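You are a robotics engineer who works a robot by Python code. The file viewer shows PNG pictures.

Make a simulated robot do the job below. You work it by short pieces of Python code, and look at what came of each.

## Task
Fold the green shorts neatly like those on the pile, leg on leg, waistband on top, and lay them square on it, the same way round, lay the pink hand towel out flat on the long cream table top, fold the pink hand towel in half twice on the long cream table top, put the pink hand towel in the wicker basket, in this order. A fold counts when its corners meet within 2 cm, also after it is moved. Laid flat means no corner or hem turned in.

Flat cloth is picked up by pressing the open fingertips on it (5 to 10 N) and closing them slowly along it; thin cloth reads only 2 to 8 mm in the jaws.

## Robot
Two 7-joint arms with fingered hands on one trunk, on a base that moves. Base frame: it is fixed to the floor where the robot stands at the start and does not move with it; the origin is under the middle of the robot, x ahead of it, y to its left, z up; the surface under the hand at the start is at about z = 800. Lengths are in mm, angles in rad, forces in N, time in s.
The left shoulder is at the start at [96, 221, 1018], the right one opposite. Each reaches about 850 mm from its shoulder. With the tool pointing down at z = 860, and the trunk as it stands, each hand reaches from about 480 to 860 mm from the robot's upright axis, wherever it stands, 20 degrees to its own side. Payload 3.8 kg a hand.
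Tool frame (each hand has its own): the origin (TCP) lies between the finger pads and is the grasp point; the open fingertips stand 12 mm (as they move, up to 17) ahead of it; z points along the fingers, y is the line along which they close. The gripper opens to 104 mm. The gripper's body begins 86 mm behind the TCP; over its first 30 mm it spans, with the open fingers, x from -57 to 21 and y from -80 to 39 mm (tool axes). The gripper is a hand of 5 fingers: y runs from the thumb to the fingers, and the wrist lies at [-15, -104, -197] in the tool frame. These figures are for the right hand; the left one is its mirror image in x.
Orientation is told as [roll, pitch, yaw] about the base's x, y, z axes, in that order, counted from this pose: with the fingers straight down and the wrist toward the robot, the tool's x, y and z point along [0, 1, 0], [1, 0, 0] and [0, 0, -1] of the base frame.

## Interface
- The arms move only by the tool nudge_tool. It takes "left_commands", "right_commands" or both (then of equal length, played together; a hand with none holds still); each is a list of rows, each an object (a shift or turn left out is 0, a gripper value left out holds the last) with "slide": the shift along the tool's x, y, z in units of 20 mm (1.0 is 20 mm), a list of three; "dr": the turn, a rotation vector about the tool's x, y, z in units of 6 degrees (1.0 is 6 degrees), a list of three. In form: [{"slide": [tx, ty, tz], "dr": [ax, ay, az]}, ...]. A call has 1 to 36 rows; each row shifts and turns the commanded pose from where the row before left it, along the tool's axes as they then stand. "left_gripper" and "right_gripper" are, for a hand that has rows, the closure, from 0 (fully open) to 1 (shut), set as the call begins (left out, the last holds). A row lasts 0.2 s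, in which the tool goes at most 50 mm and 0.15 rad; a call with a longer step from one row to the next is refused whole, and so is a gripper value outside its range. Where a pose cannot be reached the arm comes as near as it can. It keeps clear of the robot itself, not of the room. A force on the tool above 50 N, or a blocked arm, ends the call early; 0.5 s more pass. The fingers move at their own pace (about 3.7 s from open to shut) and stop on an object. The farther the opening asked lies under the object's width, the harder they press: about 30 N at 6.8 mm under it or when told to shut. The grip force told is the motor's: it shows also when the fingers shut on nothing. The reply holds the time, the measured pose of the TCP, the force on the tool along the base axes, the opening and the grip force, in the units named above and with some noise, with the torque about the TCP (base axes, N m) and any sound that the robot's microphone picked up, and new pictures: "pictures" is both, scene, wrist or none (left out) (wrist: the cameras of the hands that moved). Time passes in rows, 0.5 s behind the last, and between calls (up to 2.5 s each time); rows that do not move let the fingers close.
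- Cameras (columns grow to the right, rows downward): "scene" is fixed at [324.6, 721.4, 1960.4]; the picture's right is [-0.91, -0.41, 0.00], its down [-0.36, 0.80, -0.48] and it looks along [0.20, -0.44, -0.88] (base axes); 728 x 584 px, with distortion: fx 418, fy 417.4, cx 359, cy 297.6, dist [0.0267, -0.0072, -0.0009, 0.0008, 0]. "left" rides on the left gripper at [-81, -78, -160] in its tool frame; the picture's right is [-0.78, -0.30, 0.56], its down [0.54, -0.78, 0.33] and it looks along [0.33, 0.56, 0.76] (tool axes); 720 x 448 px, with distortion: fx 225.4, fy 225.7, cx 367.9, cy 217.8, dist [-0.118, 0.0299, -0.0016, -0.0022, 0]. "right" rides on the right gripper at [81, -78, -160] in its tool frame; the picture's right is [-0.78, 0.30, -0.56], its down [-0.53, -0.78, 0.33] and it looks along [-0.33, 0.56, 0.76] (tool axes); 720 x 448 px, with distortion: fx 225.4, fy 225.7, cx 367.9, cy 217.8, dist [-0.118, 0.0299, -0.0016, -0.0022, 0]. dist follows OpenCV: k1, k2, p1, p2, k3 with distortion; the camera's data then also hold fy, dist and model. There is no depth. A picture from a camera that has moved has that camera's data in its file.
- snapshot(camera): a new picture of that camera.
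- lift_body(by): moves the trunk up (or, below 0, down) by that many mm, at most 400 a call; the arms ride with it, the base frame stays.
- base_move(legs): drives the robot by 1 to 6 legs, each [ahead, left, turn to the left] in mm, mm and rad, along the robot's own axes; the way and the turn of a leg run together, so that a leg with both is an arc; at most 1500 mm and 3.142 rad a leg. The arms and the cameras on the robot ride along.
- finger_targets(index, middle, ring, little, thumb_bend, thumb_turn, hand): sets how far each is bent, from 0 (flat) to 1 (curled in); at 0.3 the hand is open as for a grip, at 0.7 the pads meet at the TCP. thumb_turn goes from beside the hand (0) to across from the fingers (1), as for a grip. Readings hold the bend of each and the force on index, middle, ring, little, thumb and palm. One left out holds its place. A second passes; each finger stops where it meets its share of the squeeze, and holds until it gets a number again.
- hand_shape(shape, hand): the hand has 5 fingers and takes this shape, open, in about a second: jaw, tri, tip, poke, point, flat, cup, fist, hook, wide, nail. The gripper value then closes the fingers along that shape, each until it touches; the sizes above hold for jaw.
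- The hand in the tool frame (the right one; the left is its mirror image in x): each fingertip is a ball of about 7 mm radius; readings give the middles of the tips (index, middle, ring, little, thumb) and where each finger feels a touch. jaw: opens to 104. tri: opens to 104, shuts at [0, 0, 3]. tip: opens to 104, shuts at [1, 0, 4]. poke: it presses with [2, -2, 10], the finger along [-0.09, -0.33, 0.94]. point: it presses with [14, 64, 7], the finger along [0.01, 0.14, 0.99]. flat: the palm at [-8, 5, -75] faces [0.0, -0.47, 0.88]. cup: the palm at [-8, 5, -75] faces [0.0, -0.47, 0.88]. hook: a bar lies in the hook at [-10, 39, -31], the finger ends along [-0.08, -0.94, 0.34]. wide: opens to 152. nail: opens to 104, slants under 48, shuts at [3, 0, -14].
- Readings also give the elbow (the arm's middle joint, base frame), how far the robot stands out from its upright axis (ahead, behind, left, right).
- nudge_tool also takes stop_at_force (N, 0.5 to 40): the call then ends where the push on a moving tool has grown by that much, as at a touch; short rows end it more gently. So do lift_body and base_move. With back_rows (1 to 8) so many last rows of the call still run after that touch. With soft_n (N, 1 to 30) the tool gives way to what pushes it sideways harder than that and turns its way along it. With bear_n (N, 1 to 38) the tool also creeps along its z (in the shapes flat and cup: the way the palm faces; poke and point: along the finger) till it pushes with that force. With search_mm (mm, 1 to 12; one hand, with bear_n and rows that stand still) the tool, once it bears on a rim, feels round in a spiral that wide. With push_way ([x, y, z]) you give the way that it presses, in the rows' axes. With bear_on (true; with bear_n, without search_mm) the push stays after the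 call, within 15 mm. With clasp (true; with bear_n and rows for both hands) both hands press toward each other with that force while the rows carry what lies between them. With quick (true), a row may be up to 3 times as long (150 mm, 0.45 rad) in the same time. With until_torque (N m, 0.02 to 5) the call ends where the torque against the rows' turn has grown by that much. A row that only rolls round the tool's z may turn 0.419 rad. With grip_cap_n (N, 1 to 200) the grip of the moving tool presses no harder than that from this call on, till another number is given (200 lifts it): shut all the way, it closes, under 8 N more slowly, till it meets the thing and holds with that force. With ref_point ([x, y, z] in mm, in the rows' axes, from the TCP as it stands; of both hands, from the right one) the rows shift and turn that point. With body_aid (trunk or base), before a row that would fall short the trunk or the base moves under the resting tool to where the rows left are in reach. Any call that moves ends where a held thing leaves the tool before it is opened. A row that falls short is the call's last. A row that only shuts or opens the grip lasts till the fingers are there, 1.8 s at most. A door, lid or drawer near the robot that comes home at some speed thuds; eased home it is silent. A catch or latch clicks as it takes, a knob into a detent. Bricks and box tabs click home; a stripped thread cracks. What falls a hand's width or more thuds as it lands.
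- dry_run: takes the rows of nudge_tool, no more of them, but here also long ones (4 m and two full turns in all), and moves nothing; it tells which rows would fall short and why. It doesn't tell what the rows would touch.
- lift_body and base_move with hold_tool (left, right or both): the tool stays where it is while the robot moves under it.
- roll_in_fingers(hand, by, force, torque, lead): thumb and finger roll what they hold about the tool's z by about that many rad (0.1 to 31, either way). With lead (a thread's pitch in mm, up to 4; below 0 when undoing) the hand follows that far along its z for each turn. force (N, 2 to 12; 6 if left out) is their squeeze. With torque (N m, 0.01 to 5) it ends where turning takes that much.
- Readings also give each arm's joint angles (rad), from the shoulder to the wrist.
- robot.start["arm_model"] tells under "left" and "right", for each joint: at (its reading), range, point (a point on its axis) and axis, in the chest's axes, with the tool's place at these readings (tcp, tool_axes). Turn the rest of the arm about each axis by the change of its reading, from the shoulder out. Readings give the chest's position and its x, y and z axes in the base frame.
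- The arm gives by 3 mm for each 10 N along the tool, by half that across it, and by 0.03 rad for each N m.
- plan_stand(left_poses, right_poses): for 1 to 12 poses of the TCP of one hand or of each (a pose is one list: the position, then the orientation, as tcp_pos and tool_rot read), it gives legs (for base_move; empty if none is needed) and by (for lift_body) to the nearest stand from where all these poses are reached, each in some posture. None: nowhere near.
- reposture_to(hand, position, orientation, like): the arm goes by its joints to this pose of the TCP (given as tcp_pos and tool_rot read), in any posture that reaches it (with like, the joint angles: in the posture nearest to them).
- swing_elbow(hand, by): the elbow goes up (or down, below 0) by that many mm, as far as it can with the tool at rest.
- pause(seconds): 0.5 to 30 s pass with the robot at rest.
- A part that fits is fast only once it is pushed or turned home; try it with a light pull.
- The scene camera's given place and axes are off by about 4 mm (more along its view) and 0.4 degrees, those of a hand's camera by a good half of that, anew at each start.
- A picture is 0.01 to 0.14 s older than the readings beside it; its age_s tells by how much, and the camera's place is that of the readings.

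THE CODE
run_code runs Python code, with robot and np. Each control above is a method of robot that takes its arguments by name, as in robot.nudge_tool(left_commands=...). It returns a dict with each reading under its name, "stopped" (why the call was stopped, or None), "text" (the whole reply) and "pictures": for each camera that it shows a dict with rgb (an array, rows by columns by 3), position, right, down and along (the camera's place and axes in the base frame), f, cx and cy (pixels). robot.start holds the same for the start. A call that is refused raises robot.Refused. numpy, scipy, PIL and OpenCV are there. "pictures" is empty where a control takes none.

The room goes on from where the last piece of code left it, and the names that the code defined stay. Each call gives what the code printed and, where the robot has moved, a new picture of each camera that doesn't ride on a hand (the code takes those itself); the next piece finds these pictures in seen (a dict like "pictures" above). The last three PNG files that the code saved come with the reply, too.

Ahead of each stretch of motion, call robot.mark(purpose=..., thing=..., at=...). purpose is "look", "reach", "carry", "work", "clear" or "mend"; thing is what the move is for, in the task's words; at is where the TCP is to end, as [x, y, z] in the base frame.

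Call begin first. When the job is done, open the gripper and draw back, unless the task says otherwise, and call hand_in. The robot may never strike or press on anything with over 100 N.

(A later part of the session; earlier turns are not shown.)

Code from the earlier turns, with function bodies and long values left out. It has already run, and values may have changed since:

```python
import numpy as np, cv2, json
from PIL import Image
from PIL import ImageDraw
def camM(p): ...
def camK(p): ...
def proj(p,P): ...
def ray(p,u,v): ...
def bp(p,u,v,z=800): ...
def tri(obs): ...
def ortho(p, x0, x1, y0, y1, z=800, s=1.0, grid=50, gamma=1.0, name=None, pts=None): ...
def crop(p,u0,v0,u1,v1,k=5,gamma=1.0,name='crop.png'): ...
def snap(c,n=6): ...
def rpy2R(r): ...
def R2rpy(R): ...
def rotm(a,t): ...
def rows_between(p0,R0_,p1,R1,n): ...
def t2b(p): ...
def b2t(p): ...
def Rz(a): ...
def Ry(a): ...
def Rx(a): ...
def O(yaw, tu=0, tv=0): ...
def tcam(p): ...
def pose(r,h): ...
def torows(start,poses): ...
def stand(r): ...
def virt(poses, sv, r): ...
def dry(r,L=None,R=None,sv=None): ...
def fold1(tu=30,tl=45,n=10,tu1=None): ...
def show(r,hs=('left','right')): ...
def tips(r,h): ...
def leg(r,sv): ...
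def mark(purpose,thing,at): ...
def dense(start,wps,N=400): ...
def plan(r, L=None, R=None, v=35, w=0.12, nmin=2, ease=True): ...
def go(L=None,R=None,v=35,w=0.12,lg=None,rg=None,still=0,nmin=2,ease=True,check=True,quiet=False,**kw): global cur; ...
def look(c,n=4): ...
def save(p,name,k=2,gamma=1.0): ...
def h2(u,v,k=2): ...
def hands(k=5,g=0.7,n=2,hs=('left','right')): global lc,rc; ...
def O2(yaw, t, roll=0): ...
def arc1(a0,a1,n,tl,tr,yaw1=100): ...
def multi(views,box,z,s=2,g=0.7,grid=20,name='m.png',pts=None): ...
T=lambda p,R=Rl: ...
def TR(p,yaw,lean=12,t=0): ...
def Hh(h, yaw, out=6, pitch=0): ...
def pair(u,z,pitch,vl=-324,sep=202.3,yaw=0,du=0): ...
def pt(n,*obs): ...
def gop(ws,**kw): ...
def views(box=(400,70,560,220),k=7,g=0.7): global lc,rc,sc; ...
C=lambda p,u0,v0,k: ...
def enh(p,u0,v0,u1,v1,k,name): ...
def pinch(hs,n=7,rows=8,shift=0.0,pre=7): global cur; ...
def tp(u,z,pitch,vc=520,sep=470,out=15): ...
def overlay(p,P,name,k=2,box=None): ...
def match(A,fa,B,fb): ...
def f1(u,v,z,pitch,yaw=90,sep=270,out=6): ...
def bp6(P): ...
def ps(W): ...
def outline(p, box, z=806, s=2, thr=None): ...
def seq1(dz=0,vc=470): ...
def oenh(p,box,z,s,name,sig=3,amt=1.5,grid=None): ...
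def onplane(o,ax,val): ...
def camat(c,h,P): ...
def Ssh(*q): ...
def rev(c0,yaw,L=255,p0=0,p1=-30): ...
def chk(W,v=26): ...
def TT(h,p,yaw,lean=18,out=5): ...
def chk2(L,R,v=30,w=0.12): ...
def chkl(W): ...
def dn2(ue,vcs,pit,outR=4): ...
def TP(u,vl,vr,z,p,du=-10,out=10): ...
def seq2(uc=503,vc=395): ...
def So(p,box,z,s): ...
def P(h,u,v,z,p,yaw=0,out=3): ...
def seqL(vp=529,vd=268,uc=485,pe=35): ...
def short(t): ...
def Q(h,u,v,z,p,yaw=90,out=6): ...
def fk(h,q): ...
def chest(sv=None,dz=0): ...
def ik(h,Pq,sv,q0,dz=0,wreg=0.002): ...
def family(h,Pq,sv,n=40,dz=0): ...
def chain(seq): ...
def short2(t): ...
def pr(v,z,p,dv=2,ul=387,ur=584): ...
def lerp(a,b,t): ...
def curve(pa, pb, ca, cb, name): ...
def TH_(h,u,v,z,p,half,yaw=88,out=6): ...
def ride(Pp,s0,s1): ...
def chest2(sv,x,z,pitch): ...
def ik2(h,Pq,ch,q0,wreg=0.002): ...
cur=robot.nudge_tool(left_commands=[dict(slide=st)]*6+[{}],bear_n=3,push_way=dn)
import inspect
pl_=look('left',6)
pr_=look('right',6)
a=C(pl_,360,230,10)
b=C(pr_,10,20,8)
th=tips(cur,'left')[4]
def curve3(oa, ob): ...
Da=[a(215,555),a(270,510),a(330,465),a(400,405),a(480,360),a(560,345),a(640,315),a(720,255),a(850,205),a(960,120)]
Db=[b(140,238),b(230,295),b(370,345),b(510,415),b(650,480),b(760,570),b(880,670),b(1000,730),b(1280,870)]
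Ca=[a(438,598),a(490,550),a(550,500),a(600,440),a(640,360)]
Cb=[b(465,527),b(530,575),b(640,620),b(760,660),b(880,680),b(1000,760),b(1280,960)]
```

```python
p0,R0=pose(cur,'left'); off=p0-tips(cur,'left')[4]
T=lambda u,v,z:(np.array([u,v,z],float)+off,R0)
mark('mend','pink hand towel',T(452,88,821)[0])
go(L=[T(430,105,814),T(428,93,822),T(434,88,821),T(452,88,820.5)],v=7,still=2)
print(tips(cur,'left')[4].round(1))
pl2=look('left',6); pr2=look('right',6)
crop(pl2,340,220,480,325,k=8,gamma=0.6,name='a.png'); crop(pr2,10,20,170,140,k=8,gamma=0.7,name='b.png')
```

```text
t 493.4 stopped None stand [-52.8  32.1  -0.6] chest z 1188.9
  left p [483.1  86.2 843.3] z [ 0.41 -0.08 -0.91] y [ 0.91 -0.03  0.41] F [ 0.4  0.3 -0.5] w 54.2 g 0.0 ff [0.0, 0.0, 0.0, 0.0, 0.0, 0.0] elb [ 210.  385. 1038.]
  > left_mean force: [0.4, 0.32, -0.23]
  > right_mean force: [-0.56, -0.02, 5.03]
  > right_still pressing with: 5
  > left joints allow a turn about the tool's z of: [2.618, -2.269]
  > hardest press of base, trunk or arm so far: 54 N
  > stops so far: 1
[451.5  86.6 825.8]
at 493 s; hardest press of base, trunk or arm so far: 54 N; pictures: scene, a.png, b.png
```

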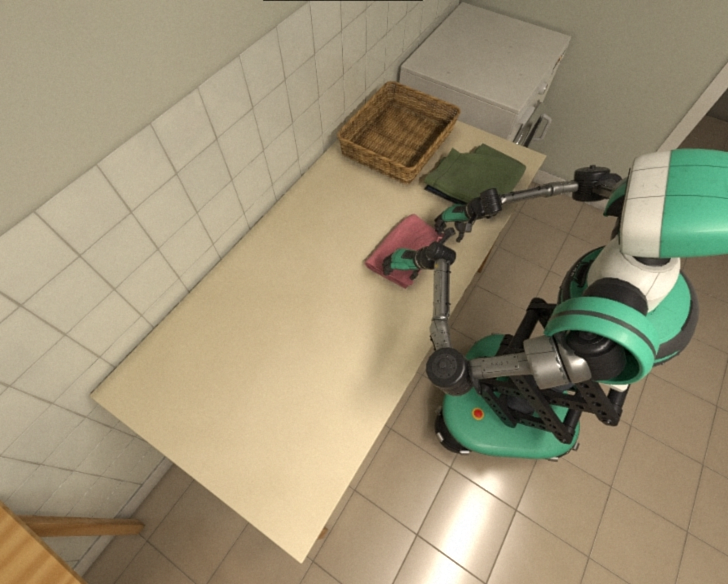

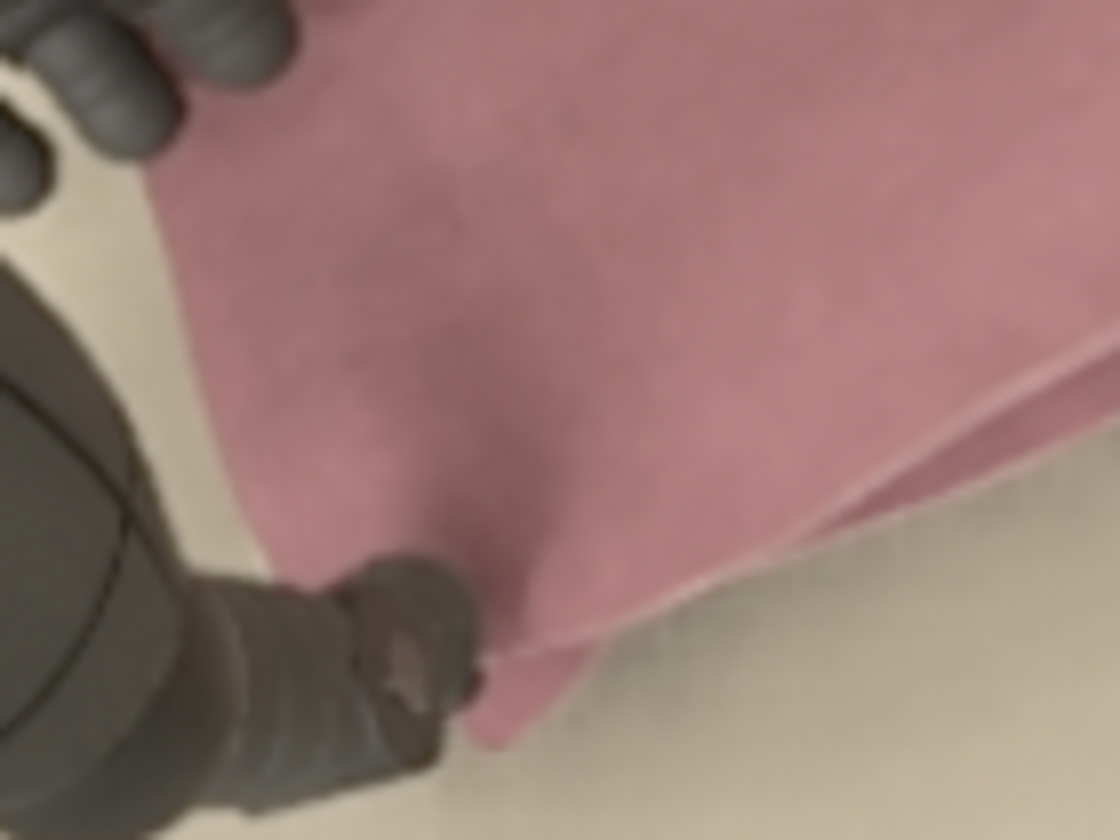

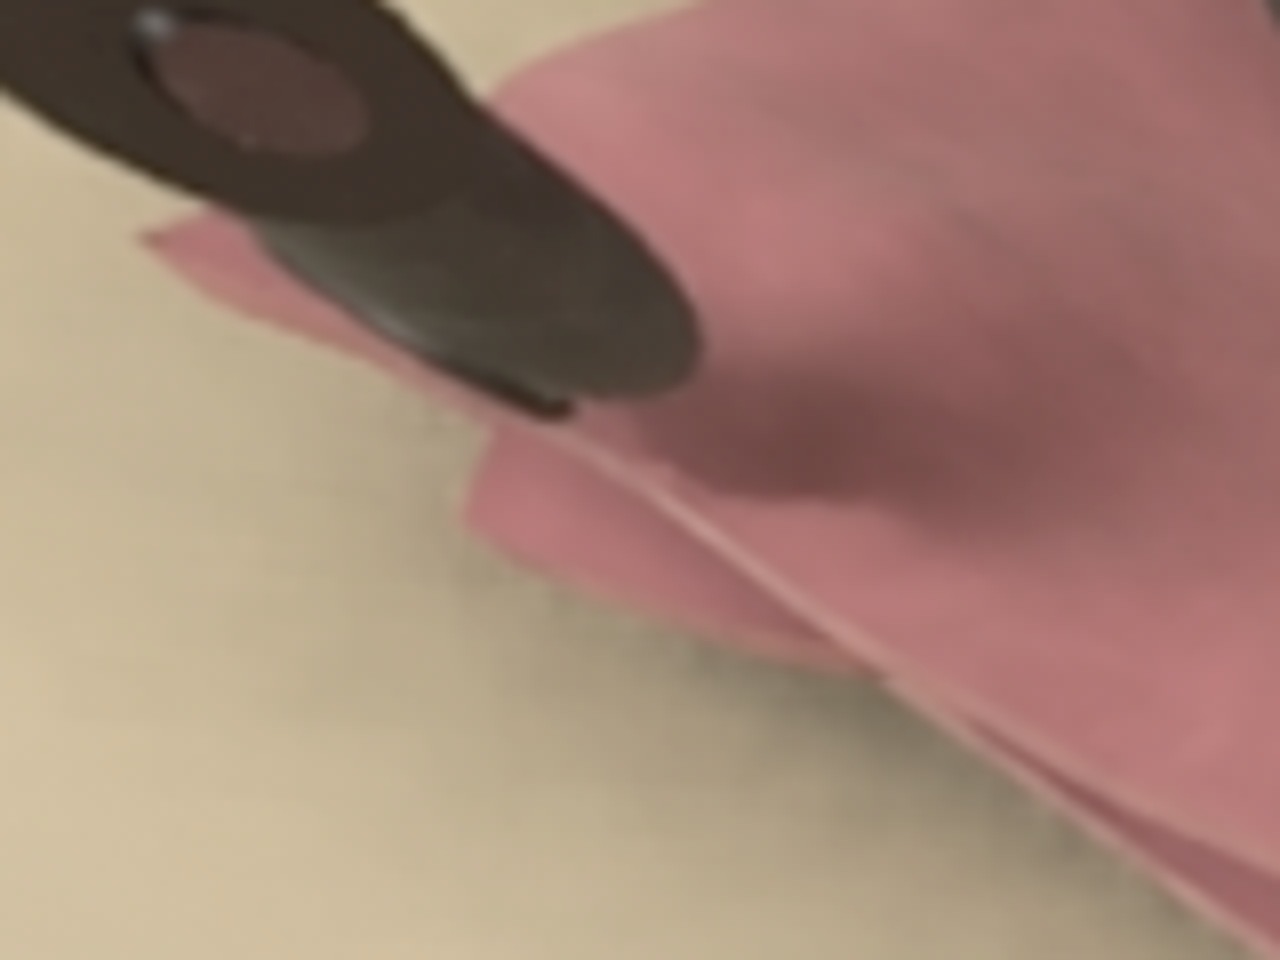

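```python
th2=tips(cur,'left')[4]
def ball(p,X,r=8.0):
    d=X-p['position']; d/=np.linalg.norm(d); e1=np.cross(d,[0,0,1]); e1/=np.linalg.norm(e1); e2=np.cross(d,e1)
    t=np.linspace(0,2*np.pi,40)[:,None]
    return proj(p,X+r*(np.cos(t)*e1+np.sin(t)*e2))
def ov(p,box,k,Xs,gamma=0.5):
    u0,v0,u1,v1=box
    im=(255*(p['rgb'][v0:v1,u0:u1]/255.)**gamma).astype(np.uint8)
    I=Image.fromarray(im).resize(((u1-u0)*k,(v1-v0)*k),Image.BICUBIC); D=ImageDraw.Draw(I)
    for X in Xs:
        q=(ball(p,X)+.5-[u0,v0])*k; D.line([tuple(x) for x in q],fill=(0,255,255))
    return np.array(I)
A_=np.hstack([ov(pr_,(0,20,120,120),6,[th]),ov(pr2,(0,20,120,120),6,[th2])])
B_=np.hstack([ov(pl_,(340,250,430,325),8,[th]),ov(pl2,(340,250,430,325),8,[th2])])
Image.fromarray(np.vstack([A_,B_])).save('a.png')
a2=C(pl2,340,220,8)
pt('C ll',a(438,598),a2(492,750)); pt('C l2r',a2(492,750),b(465,527))
print(onplane(a2(492,750),2,805),onplane(a2(492,750),2,811))
```

```text
C ll [438.3  93.6 809.9] [0.6 0.6]
C l2r [436.1  86.8 825.4] [0.7 0.7]
[439.3  96.4 805. ] [438.1  93.7 811. ]
at 493 s; hardest press of base, trunk or arm so far: 54 N; pictures: a.png
```

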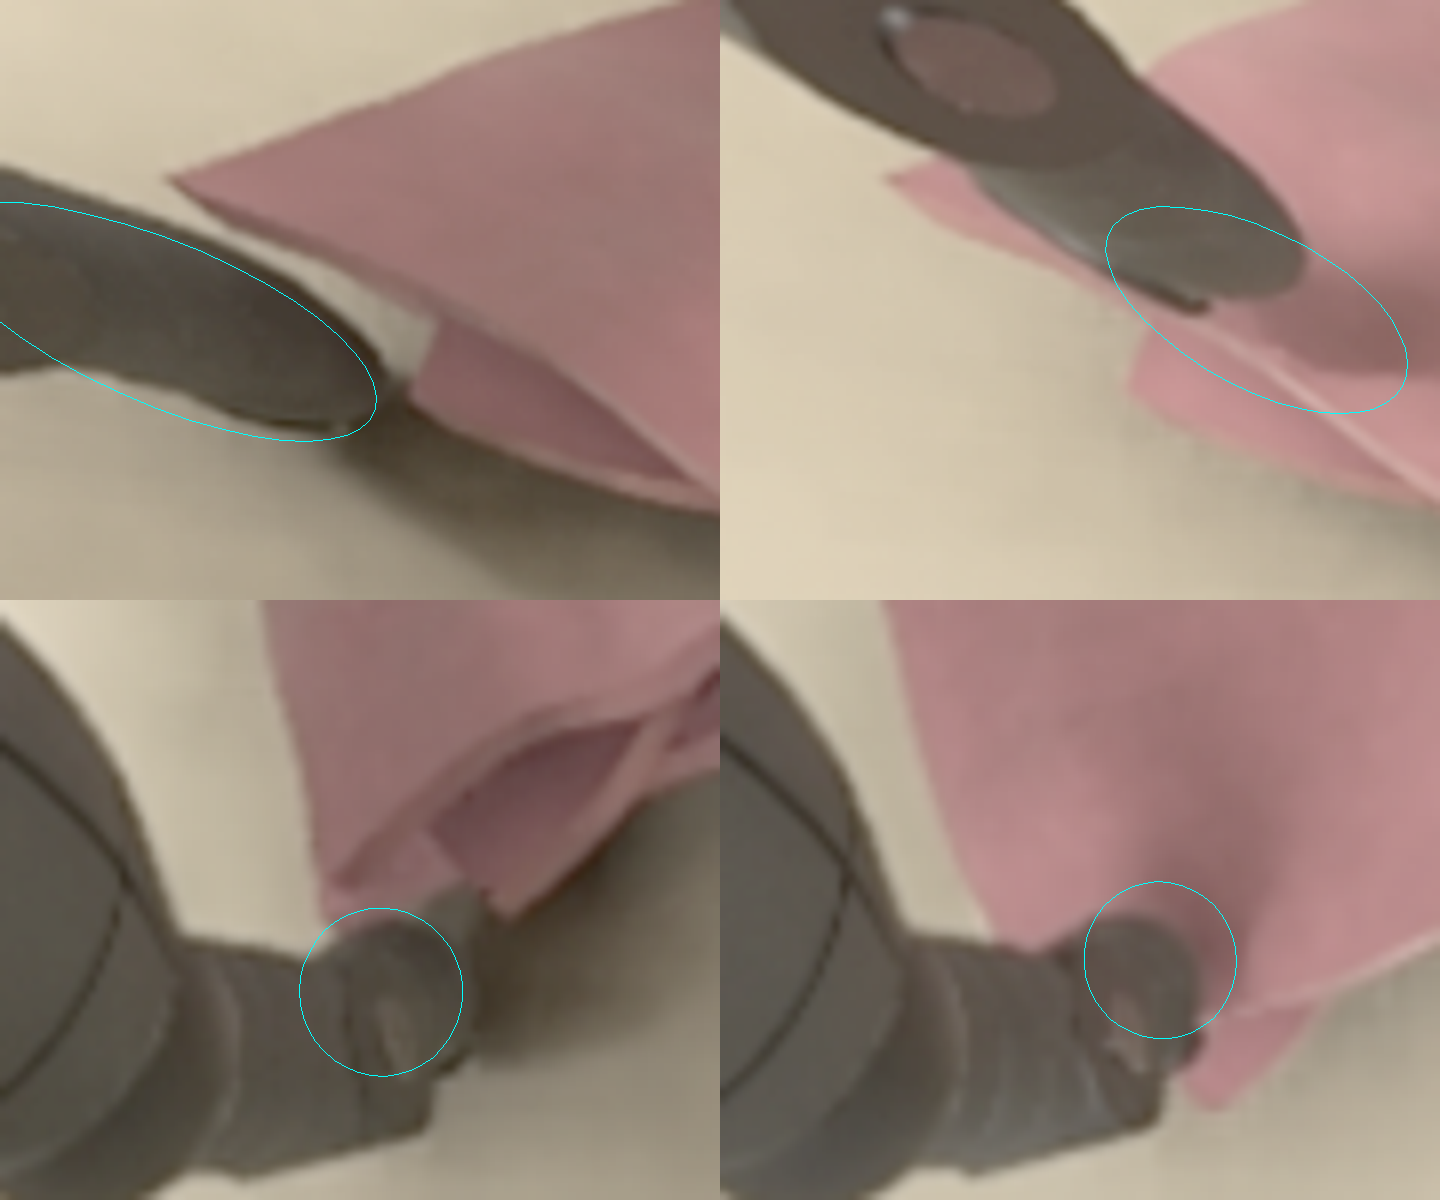

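```python
p0,R0=pose(cur,'left'); off=p0-tips(cur,'left')[4]
mark('mend','pink hand towel',T(446,79,815.5)[0])
go(L=[T(434,81,826),T(429,79,820),T(437,79,817.5),T(446,79,815.5)],v=6,still=2)
th3=tips(cur,'left')[4]; print(th3.round(1))
pl3=look('left',6); pr3=look('right',6)
crop(pl3,340,220,480,325,k=8,gamma=0.6,name='a.png'); crop(pr3,10,20,170,140,k=8,gamma=0.7,name='b.png')
```

```text
t 496.0 stopped None stand [-52.8  32.1  -0.6] chest z 1189.1
  left p [474.   78.9 835.5] z [ 0.41 -0.07 -0.91] y [ 0.91 -0.02  0.41] F [ 0.1  0.4 -0.3] w 54.2 g 0.1 ff [0.0, 0.1, 0.0, 0.1, 0.0, 0.1] elb [ 208.  379. 1032.]
  > left_mean force: [0.26, 0.33, -0.31]
  > right_mean force: [-0.9, 0.12, 5.08]
  > right_still pressing with: 5
  > left joints allow a turn about the tool's z of: [2.793, -2.269]
  > hardest press of base, trunk or arm so far: 54 N
  > stops so far: 1
[442.3  79.1 818.2]
at 496 s; hardest press of base, trunk or arm so far: 54 N; pictures: scene, a.png, b.png
```

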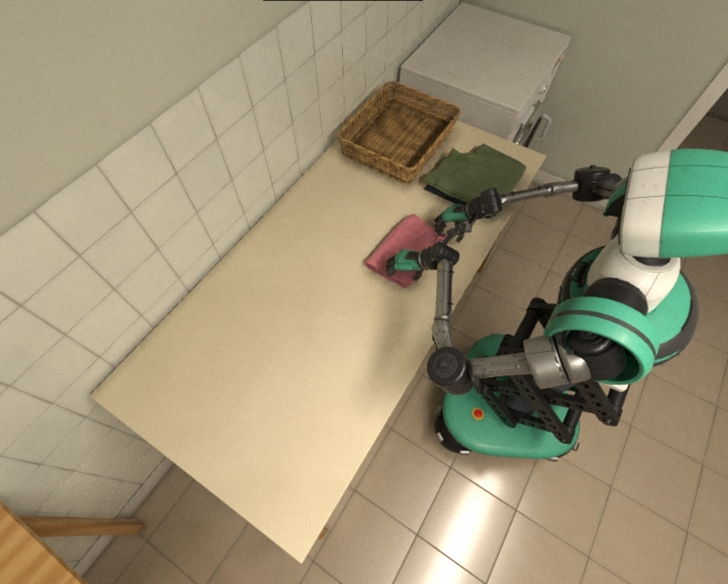

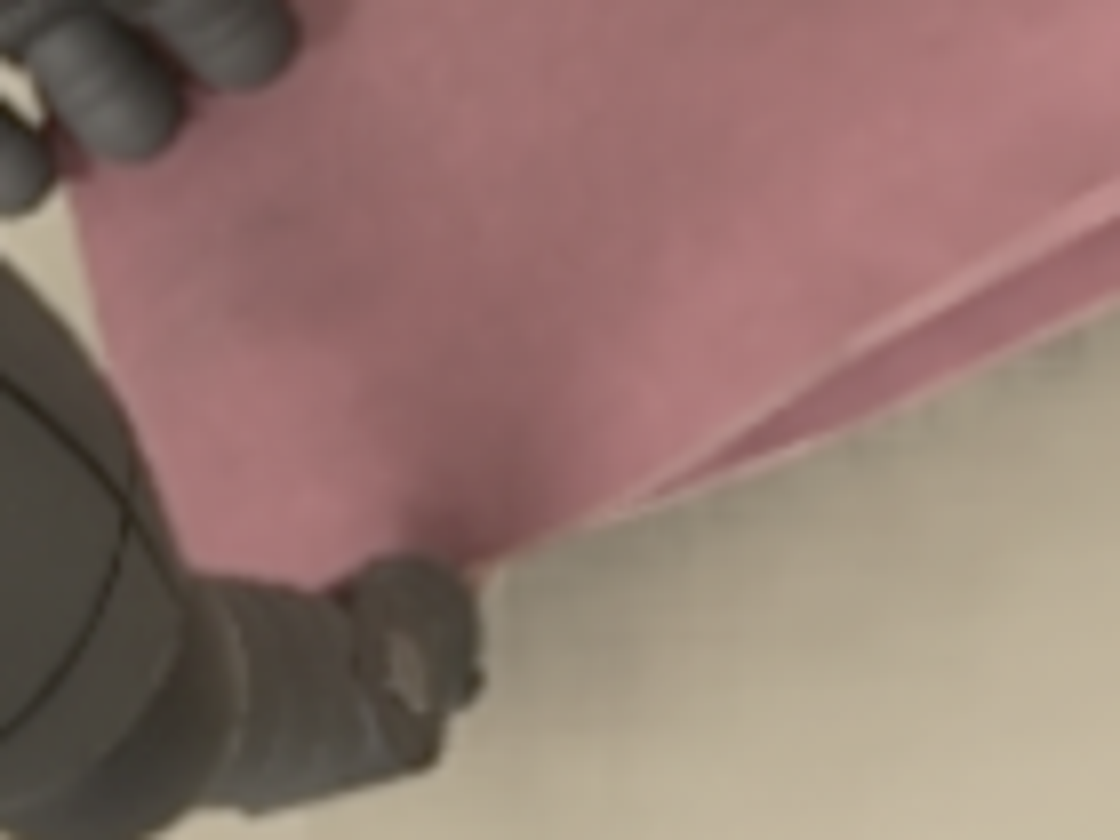

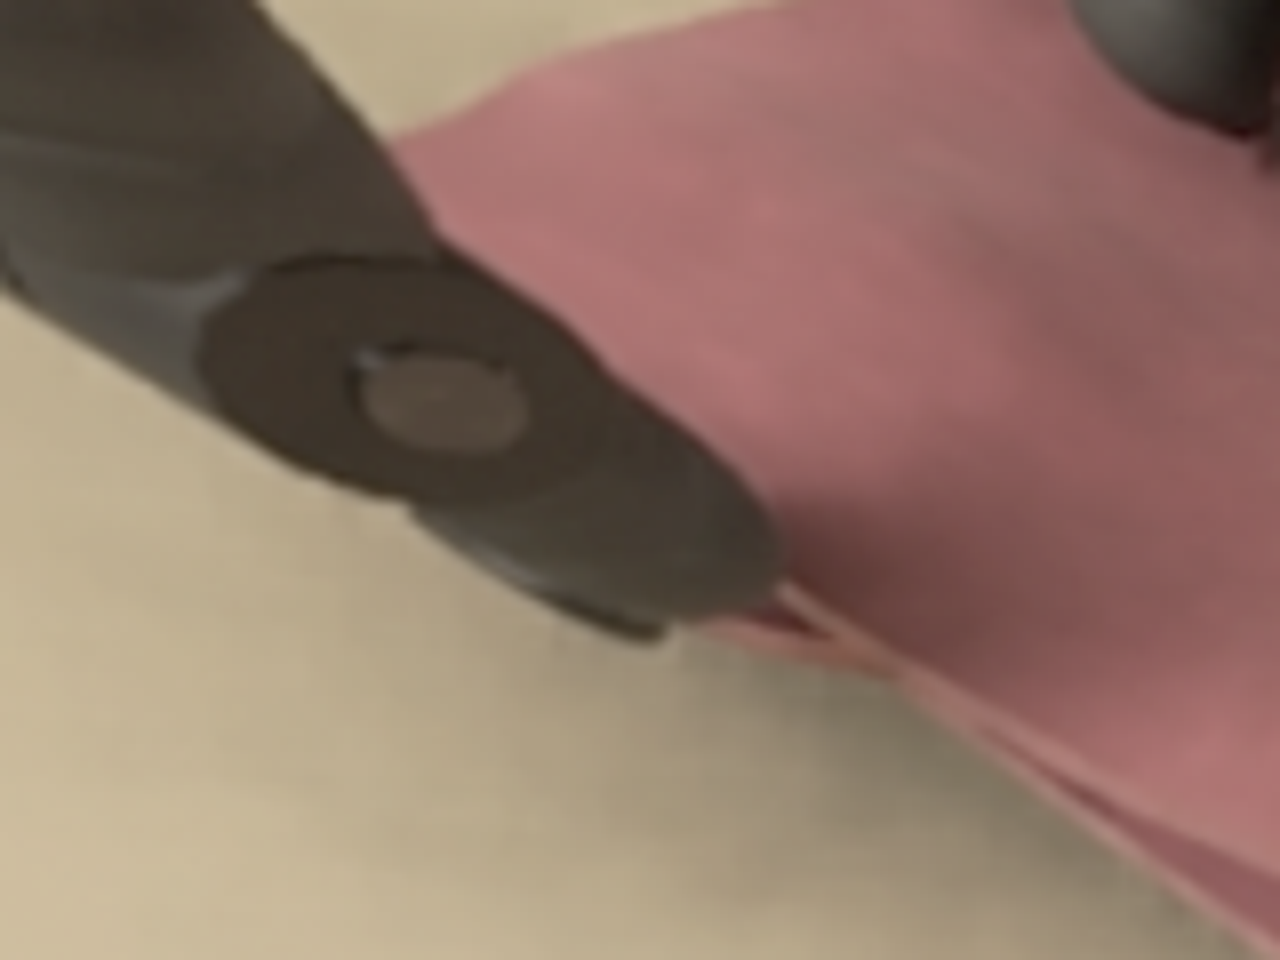

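```python
def g(p,box,k=8,gamma=0.7):
    u0,v0,u1,v1=box
    im=p['rgb'][v0:v1,u0:u1].astype(float); im=im/im[-8:,:8].mean()*170
    im=(255*np.clip(im/255.,0,1)**gamma).astype(np.uint8)
    I=Image.fromarray(im).resize(((u1-u0)*k,(v1-v0)*k),Image.BICUBIC); D=ImageDraw.Draw(I)
    for x in range(0,I.size[0],80):
        for y in range(0,I.size[1],80): D.ellipse([x-1,y-1,x+1,y+1],fill=(0,255,255))
    return np.array(I)
box=(70,60,160,130)
Image.fromarray(np.vstack([np.hstack([g(pr_,box),g(pr2,box)]),np.hstack([g(pr3,box),ov(pr3,box,8,[th3])])])).save('a.png')
psn=look('scene',8); oenh(psn,(400,520,20,160),815,7,'s.png',grid=20)
```

```text
at 496 s; hardest press of base, trunk or arm so far: 54 N; pictures: a.png, s.png
```

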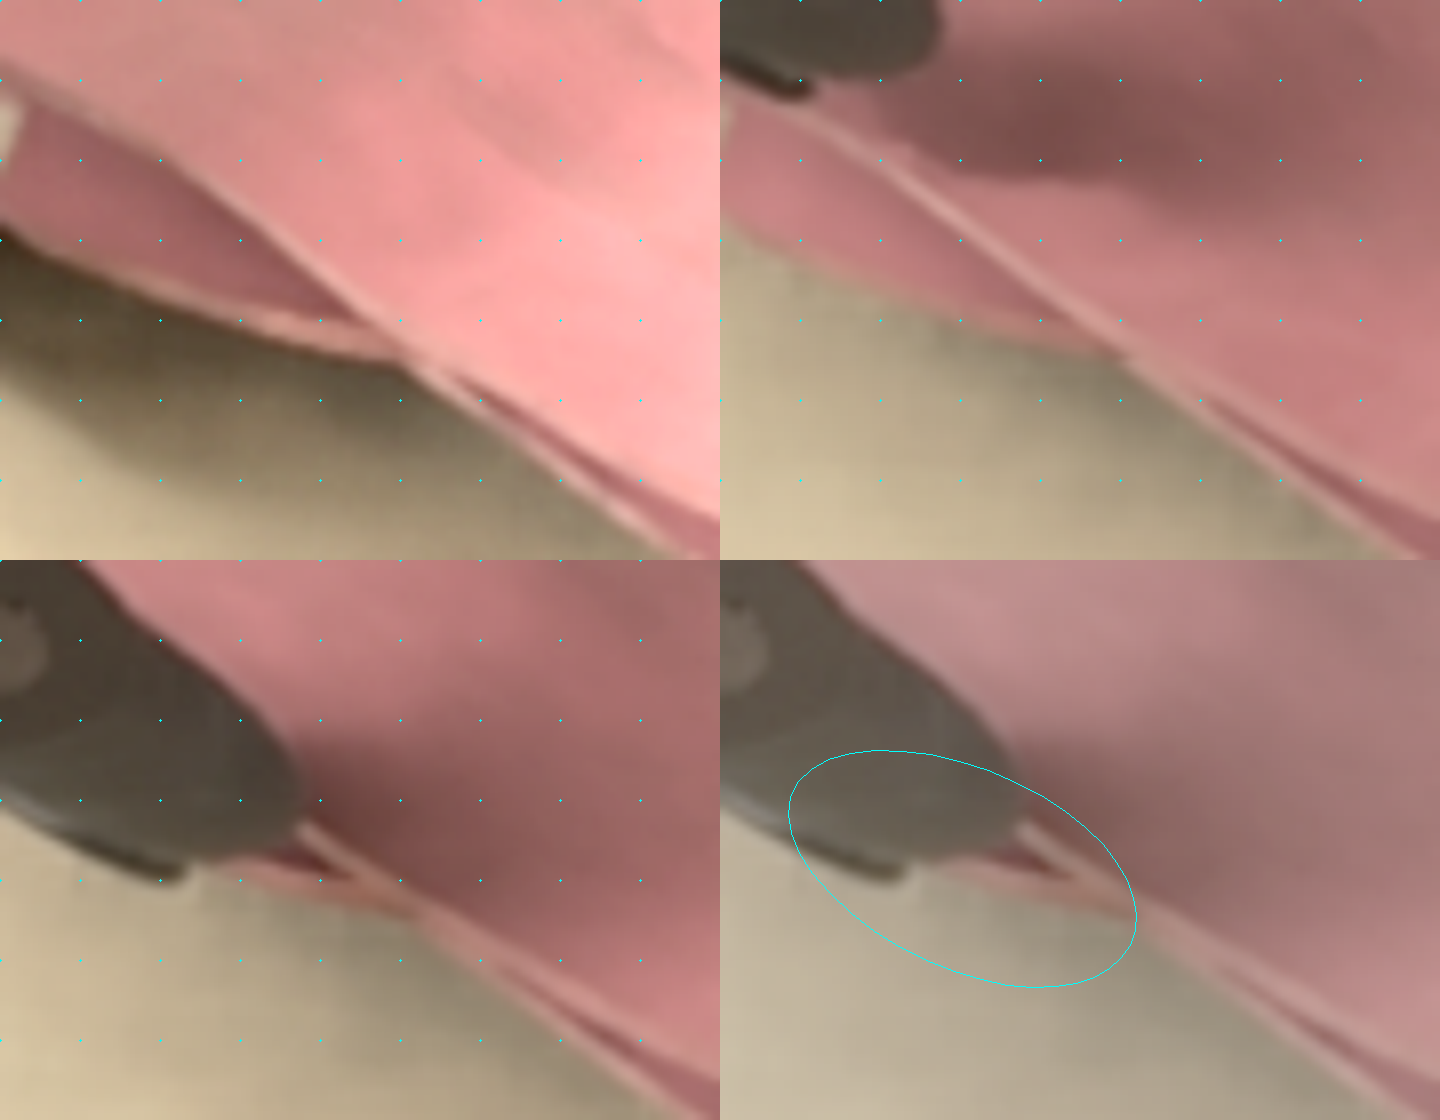

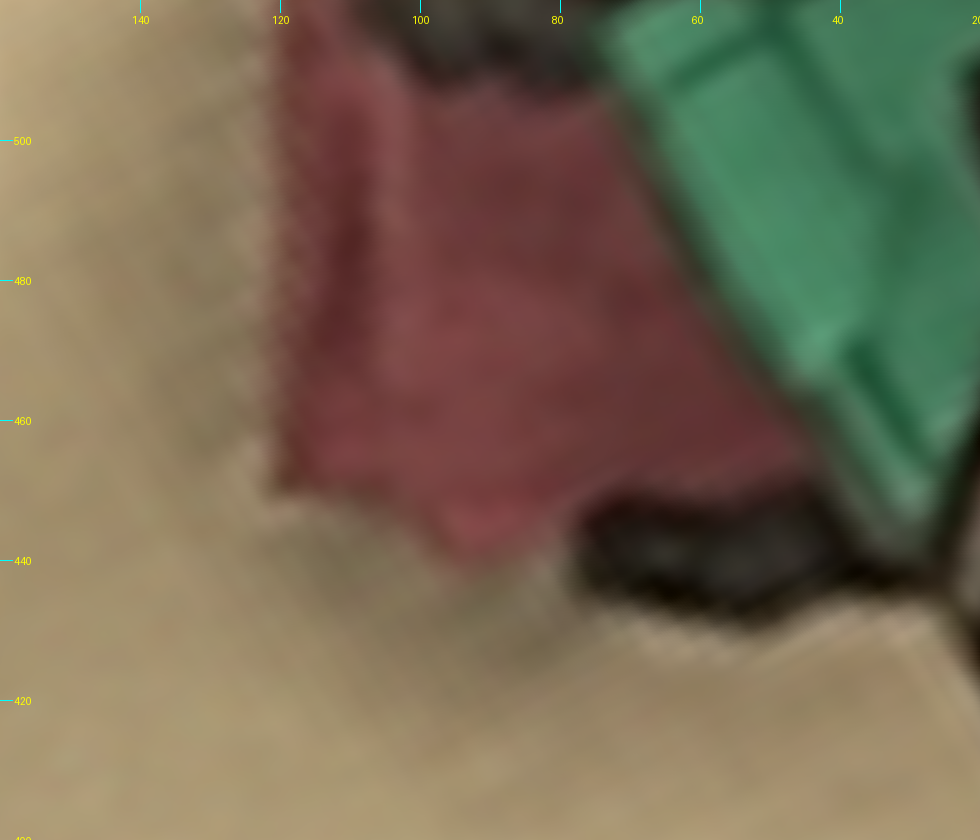

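```python
old=cur
cur=robot.pause(seconds=0.5)
for r_ in (old,cur):
    p,R=pose(r_,'left'); print(p.round(1),(p+R@[-81,-78,-160]).round(1),tips(r_,'left')[4].round(1),r_['left_fingertips'][4])
print(pl_['position'],pl2['position'],pl3['position'],look('left',1)['position'])
th3=tips(cur,'left')[4]
q=proj(psn,[th3])[0]; print(q)
box=(int(q[0])-30,int(q[1])-30,int(q[0])+30,int(q[1])+30)
Image.fromarray(ov(psn,box,16,list(tips(cur,'left')))).save('a.png')
```

```text
[474.   78.9 835.5] [333.7  11.4 953.9] [442.3  79.1 818.2] [-0.4, -36.0, 2.9]
[474.   78.9 835.5] [333.7  11.4 953.9] [442.3  79.1 818.2] [-0.4, -36.0, 2.9]
[328.72015344  41.07201872 943.7       ] [ 403.05251636    7.71291468 1000.9       ] [396.52328822  -0.82577256 993.9       ] [396.52328822  -0.82577256 993.9       ]
[413.59210255 279.44585341]
at 497 s; hardest press of base, trunk or arm so far: 54 N; pictures: scene, a.png
```

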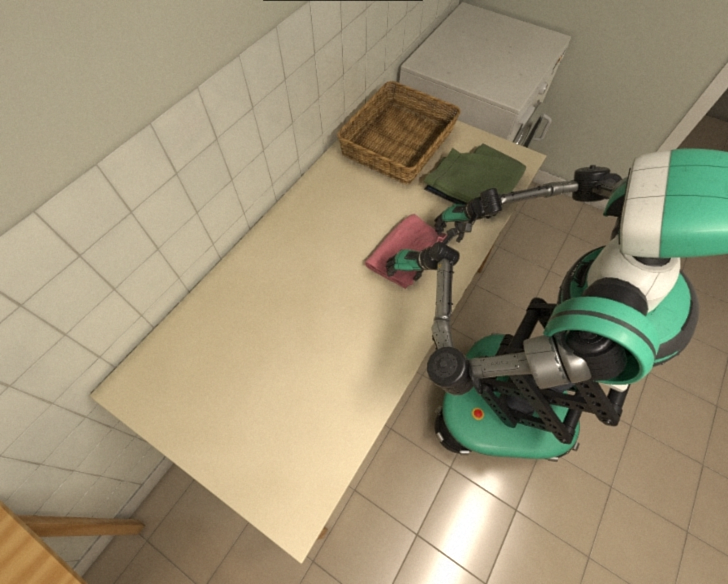

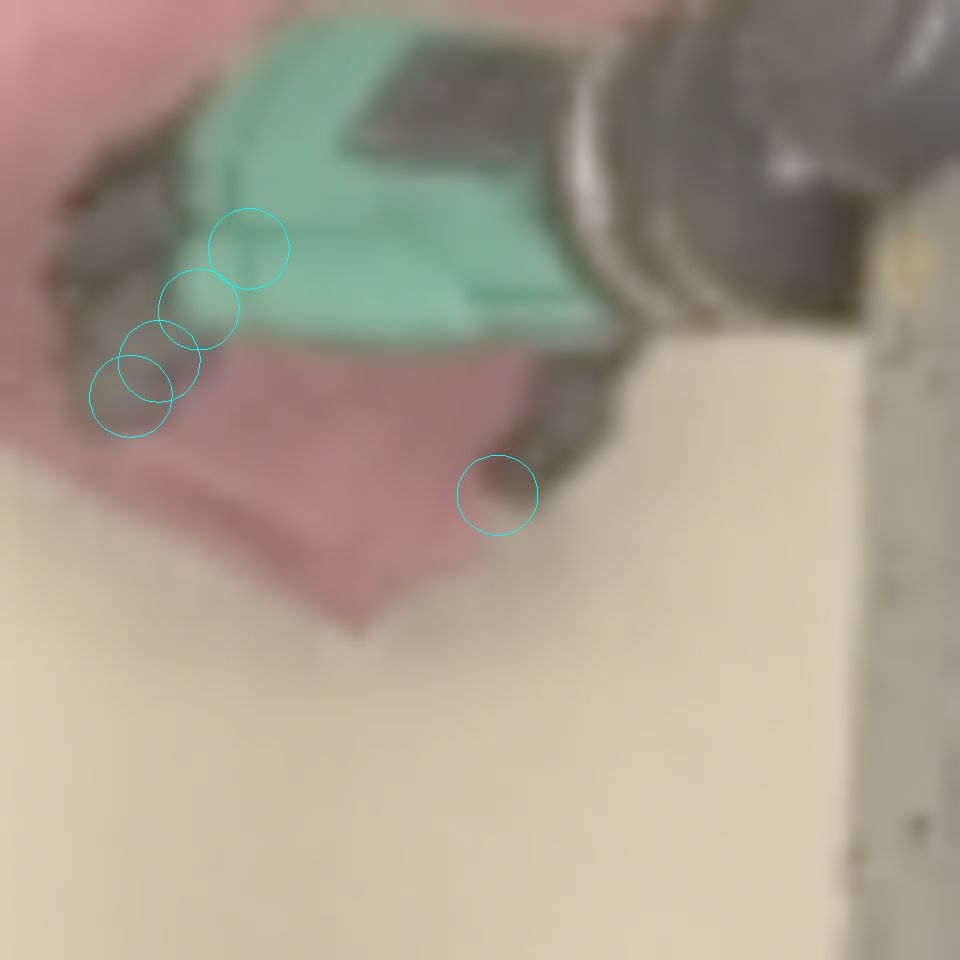

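```python
print(cur['text'])
s_=robot.snapshot(camera='left'); print(s_['text']); print({k:v for k,v in s_['pictures']['left'].items() if k!='rgb'})
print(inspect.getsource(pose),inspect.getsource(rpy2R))
p,R=pose(cur,'left'); print(R.round(3))
for P_ in (pl_,pl3): print(P_['along'].round(3),P_['right'].round(3),P_['down'].round(3))
print(R@[0.33,0.56,0.76])
```

```text
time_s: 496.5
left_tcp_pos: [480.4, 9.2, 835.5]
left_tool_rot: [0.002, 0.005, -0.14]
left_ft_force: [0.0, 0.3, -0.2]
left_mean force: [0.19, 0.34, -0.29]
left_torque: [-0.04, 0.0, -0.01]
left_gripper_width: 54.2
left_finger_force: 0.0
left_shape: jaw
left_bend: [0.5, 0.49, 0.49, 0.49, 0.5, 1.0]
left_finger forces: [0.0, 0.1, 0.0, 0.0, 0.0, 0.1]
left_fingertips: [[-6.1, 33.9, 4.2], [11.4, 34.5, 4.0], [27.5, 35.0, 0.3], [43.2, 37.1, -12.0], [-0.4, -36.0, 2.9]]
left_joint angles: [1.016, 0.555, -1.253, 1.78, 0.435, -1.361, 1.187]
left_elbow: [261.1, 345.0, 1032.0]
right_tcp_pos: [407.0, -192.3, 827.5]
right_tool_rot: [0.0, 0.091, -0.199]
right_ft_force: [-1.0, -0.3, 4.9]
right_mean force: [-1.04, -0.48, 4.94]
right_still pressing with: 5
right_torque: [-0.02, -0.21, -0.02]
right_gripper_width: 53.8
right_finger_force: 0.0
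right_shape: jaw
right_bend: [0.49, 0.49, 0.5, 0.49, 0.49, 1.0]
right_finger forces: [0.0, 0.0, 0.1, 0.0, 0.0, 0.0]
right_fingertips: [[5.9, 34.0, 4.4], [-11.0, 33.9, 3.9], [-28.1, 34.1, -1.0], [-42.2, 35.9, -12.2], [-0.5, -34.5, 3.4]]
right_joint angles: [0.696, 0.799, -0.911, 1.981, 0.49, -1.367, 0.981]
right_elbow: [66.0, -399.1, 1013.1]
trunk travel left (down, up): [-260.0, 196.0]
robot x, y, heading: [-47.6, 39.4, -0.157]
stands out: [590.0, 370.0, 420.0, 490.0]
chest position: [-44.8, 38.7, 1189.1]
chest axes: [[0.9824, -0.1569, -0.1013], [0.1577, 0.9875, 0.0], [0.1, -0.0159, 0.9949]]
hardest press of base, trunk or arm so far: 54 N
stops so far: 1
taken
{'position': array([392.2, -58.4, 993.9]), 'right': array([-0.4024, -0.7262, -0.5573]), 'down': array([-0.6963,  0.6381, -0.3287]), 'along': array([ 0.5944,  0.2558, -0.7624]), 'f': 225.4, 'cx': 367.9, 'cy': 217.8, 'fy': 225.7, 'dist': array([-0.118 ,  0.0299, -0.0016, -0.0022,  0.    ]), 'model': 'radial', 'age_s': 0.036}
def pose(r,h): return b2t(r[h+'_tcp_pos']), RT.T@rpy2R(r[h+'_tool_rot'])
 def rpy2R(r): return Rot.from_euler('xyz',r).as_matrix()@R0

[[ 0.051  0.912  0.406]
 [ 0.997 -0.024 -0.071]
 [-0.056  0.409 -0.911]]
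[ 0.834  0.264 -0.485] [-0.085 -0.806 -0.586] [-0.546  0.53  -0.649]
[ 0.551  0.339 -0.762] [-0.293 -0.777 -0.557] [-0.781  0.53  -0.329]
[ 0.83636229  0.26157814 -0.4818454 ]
at 497 s; hardest press of base, trunk or arm so far: 54 N; pictures: none, as the robot has not moved
```

```python
R0=np.array([[0,1.,0],[1,0,0],[0,0,-1]])
import types
def names(co):
    s=set(co.co_names)
    for c in co.co_consts:
        if isinstance(c,types.CodeType): s|=names(c)
    return s
G=globals(); used={}
for n,f in list(G.items()):
    if isinstance(f,types.FunctionType) and f.__globals__ is G:
        for m in names(f.__code__):
            if m in G and not isinstance(G[m],(types.FunctionType,types.ModuleType,type)): used.setdefault(m,[]).append(n)
for m,v in used.items(): print(m,type(G[m]).__name__,v)
for m in ('T','a','b','g','a2','ball','ov','names','curve3'):
    print(m,[n for n,f in G.items() if isinstance(f,types.FunctionType) and f.__globals__ is G and m in names(f.__code__)])
show(cur); print(tips(cur,'left').round(1)); print(Hh('left',-3,6,24).round(2))
```

```text
robot Robot ['snap', 'dry', 'show', 'mark', 'go', 'pinch', 'ps', 'chk', 'chk2']
R0 ndarray ['rpy2R', 'R2rpy', 'O', 'T']
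AM dict ['fk', 'ik', 'family', 'ik2']
x ndarray ['ik', 'ik2']
r_ dict ['ik', 'plan', 'ik2', 'curve3']
RT ndarray ['t2b', 'b2t', 'pose', 'chest']
TA float64 ['stand', 'f', 'ride']
cur dict ['go', 'pinch', 'camat', 'chk', 'chk2', 'chkl', 'chest', 'chain', 'ride']
lc dict ['hands', 'views']
rc dict ['hands', 'views']
off ndarray ['T']
thr ndarray ['TR']
sc tuple ['views']
Mb ndarray ['bp6']
S tuple ['Ssh']
TH ndarray ['TT']
sep int ['dn2']
T ['proj', 'ray', 'R2rpy', 'fk', 'ik', 'rows_between', 't2b', 'pose', 'torows', 'tips', 'camat', 'chest', 'ik2']
a []
b []
g []
a2 []
ball ['ov']
ov []
names ['names']
curve3 []
t 496.5 stopped None stand [-52.8  32.1  -0.6] chest z 1189.1
  left p [474.   78.9 835.5] z [-0.01  0.   -1.  ] y [ 1.    0.01 -0.  ] F [-0.   0.3 -0.2] w 54.2 g 0.0 ff [0.0, 0.1, 0.0, 0.0, 0.0, 0.1] elb [ 208.  379. 1032.]
  right p [ 430.6 -131.2  827.5] z [-0.09  0.   -1.  ] y [ 0.99 -0.05 -0.09] F [-0.9 -0.4  4.9] w 53.8 g 0.0 ff [0.0, 0.0, 0.1, 0.0, 0.0, 0.0] elb [ 123. -385. 1013.]
  > left_mean force: [0.19, 0.34, -0.29]
  > right_mean force: [-1.04, -0.48, 4.94]
  > right_still pressing with: 5
  > hardest press of base, trunk or arm so far: 54 N
  > stops so far: 1
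[[507.9  73.  831.1]
 [508.4  90.5 831.4]
 [508.8 106.6 835.1]
 [510.9 122.3 847.4]
 [438.   78.3 832.8]]
[[ 0.05  0.91  0.4 ]
 [ 0.99 -0.01 -0.12]
 [-0.1   0.4  -0.91]]
at 497 s; hardest press of base, trunk or arm so far: 54 N; pictures: none, as the robot has not moved
```

```python
tp=list(tips(cur,'left'))
q=proj(psn,[tp[4]])[0]; bx=(int(q[0])-22,int(q[1])-22,int(q[0])+23,int(q[1])+23)
A_=np.hstack([ov(pr3,(40,30,160,150),6,tp),ov(psn,bx,16,tp)])
B_=np.hstack([ov(pl3,(340,250,430,325),8,tp),ov(pl_,(340,250,430,325),8,[th])])
Image.fromarray(np.vstack([A_,B_])).save('a.png')
sc_=C(psn,int(proj(psn,[th3])[0][0])-30,int(proj(psn,[th3])[0][1])-30,16)
pt('C',a(438,598),a2(492,750),sc_(478,562)); pt('C s+l',a(438,598),sc_(478,562)); pt('C s+r',b(465,527),sc_(478,562))
print('A',onplane(sc_(362,636),2,803),onplane(sc_(362,636),2,808))
```

```text
C [437.9  92.4 812.2] [1.4 0.7 1.4]
C s+l [438.1  91.9 811.5] [1.3 1.3]
C s+r [439.2  93.5 816.3] [1. 1.]
A [452.1 113.6 803. ] [451.  116.4 808. ]
at 497 s; hardest press of base, trunk or arm so far: 54 N; pictures: a.png
```

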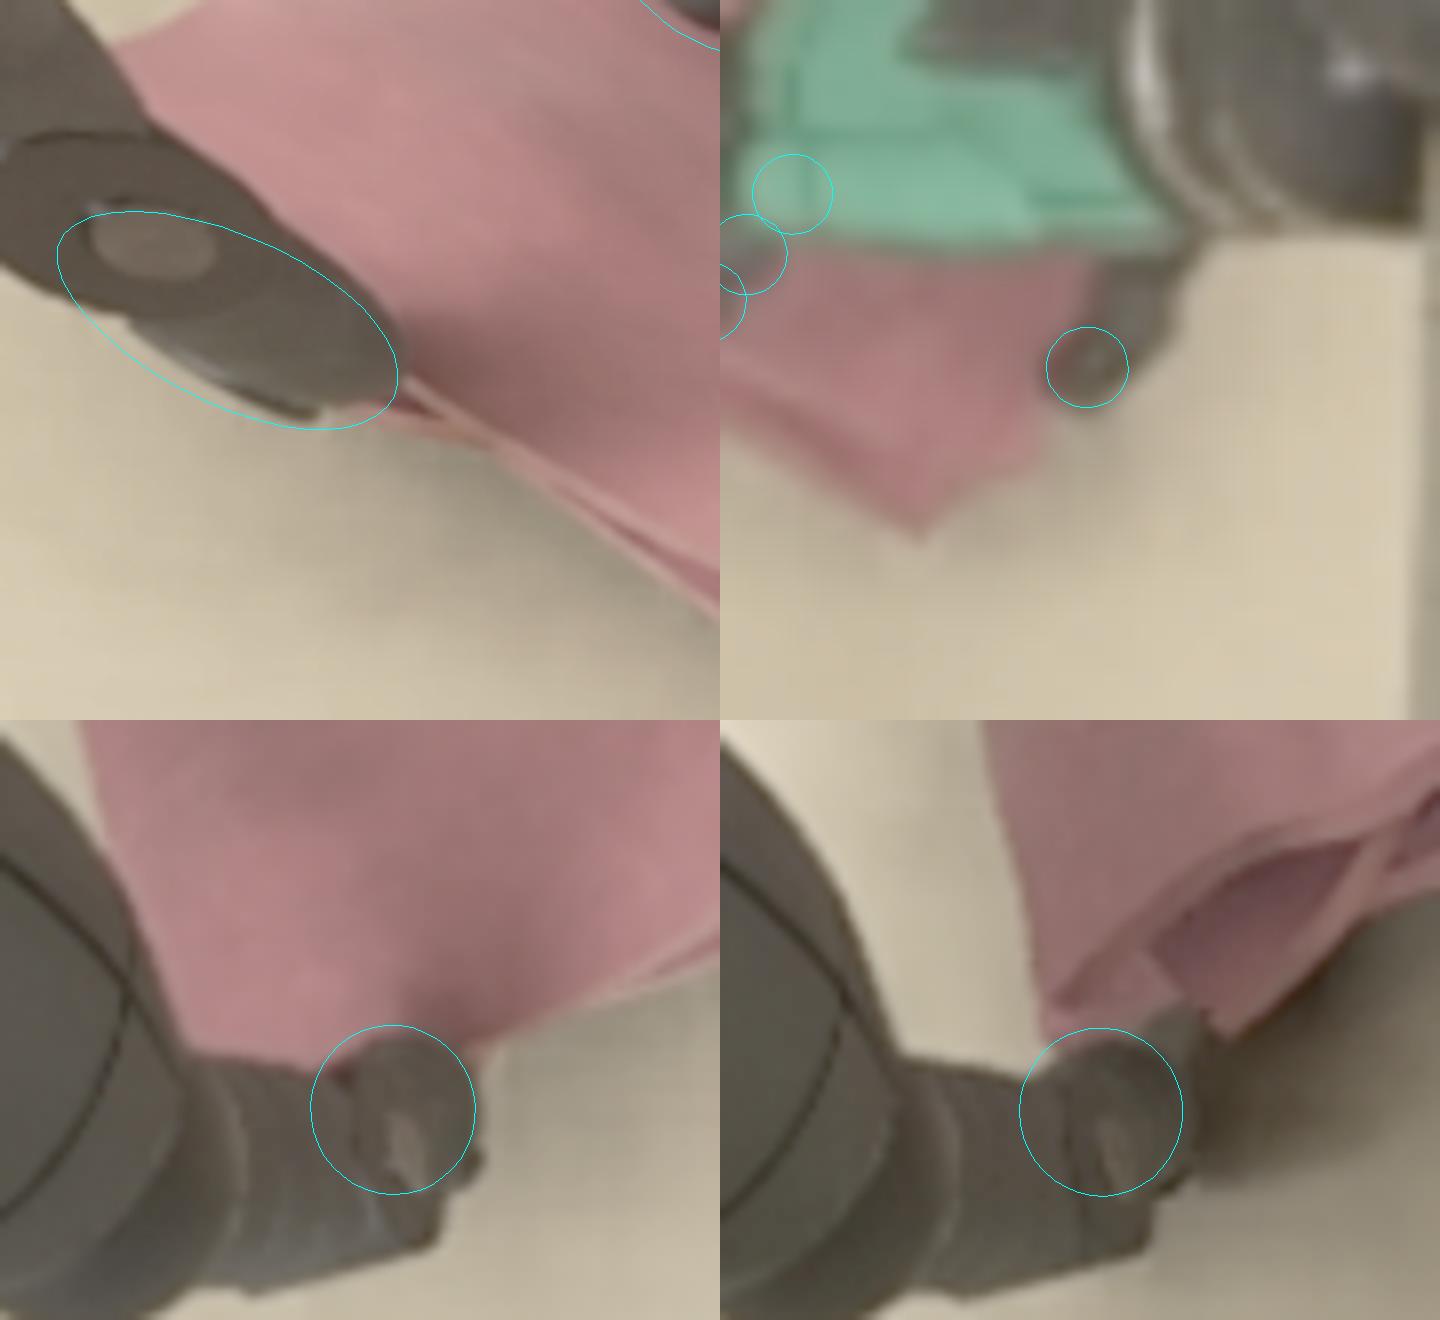

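```python
Rl_=Hh('left',-3,6,26); thl=np.array(cur['left_fingertips'][4])
def TL(u,v,z,Rm=None):
    Rm=Rl_ if Rm is None else Rm
    return (np.array([u,v,z],float)-Rm@thl,Rm)
mark('mend','pink hand towel',TL(451,85,820)[0])
go(L=[TL(428,82,830,Hh('left',-1,3,16)),TL(427,85,822),TL(435,85,820.5),TL(451,85,820)],v=7,w=0.08,still=2)
th4=tips(cur,'left')[4]; print(th4.round(1))
pl4=look('left',6); pr4=look('right',6)
crop(pl4,340,220,480,325,k=8,gamma=0.6,name='a.png'); crop(pr4,10,20,170,140,k=8,gamma=0.7,name='b.png')
```

```text
t 499.7 stopped None stand [-52.8  32.1  -0.6] chest z 1188.9
  left p [482.2  85.6 838.3] z [ 0.43 -0.11 -0.89] y [ 0.9  -0.    0.44] F [-0.   0.3 -0.4] w 54.2 g 0.0 ff [0.0, 0.1, 0.1, 0.1, 0.1, 0.1] elb [ 166.  418. 1016.]
  > left_mean force: [-0.02, 0.58, -0.38]
  > right_mean force: [-1.2, 0.19, 4.87]
  > right_still pressing with: 5
  > left joints allow a turn about the tool's z of: [6.109, -2.094]
  > hardest press of base, trunk or arm so far: 54 N
  > stops so far: 1
[451.  85. 820.]
at 500 s; hardest press of base, trunk or arm so far: 54 N; pictures: scene, a.png, b.png
```

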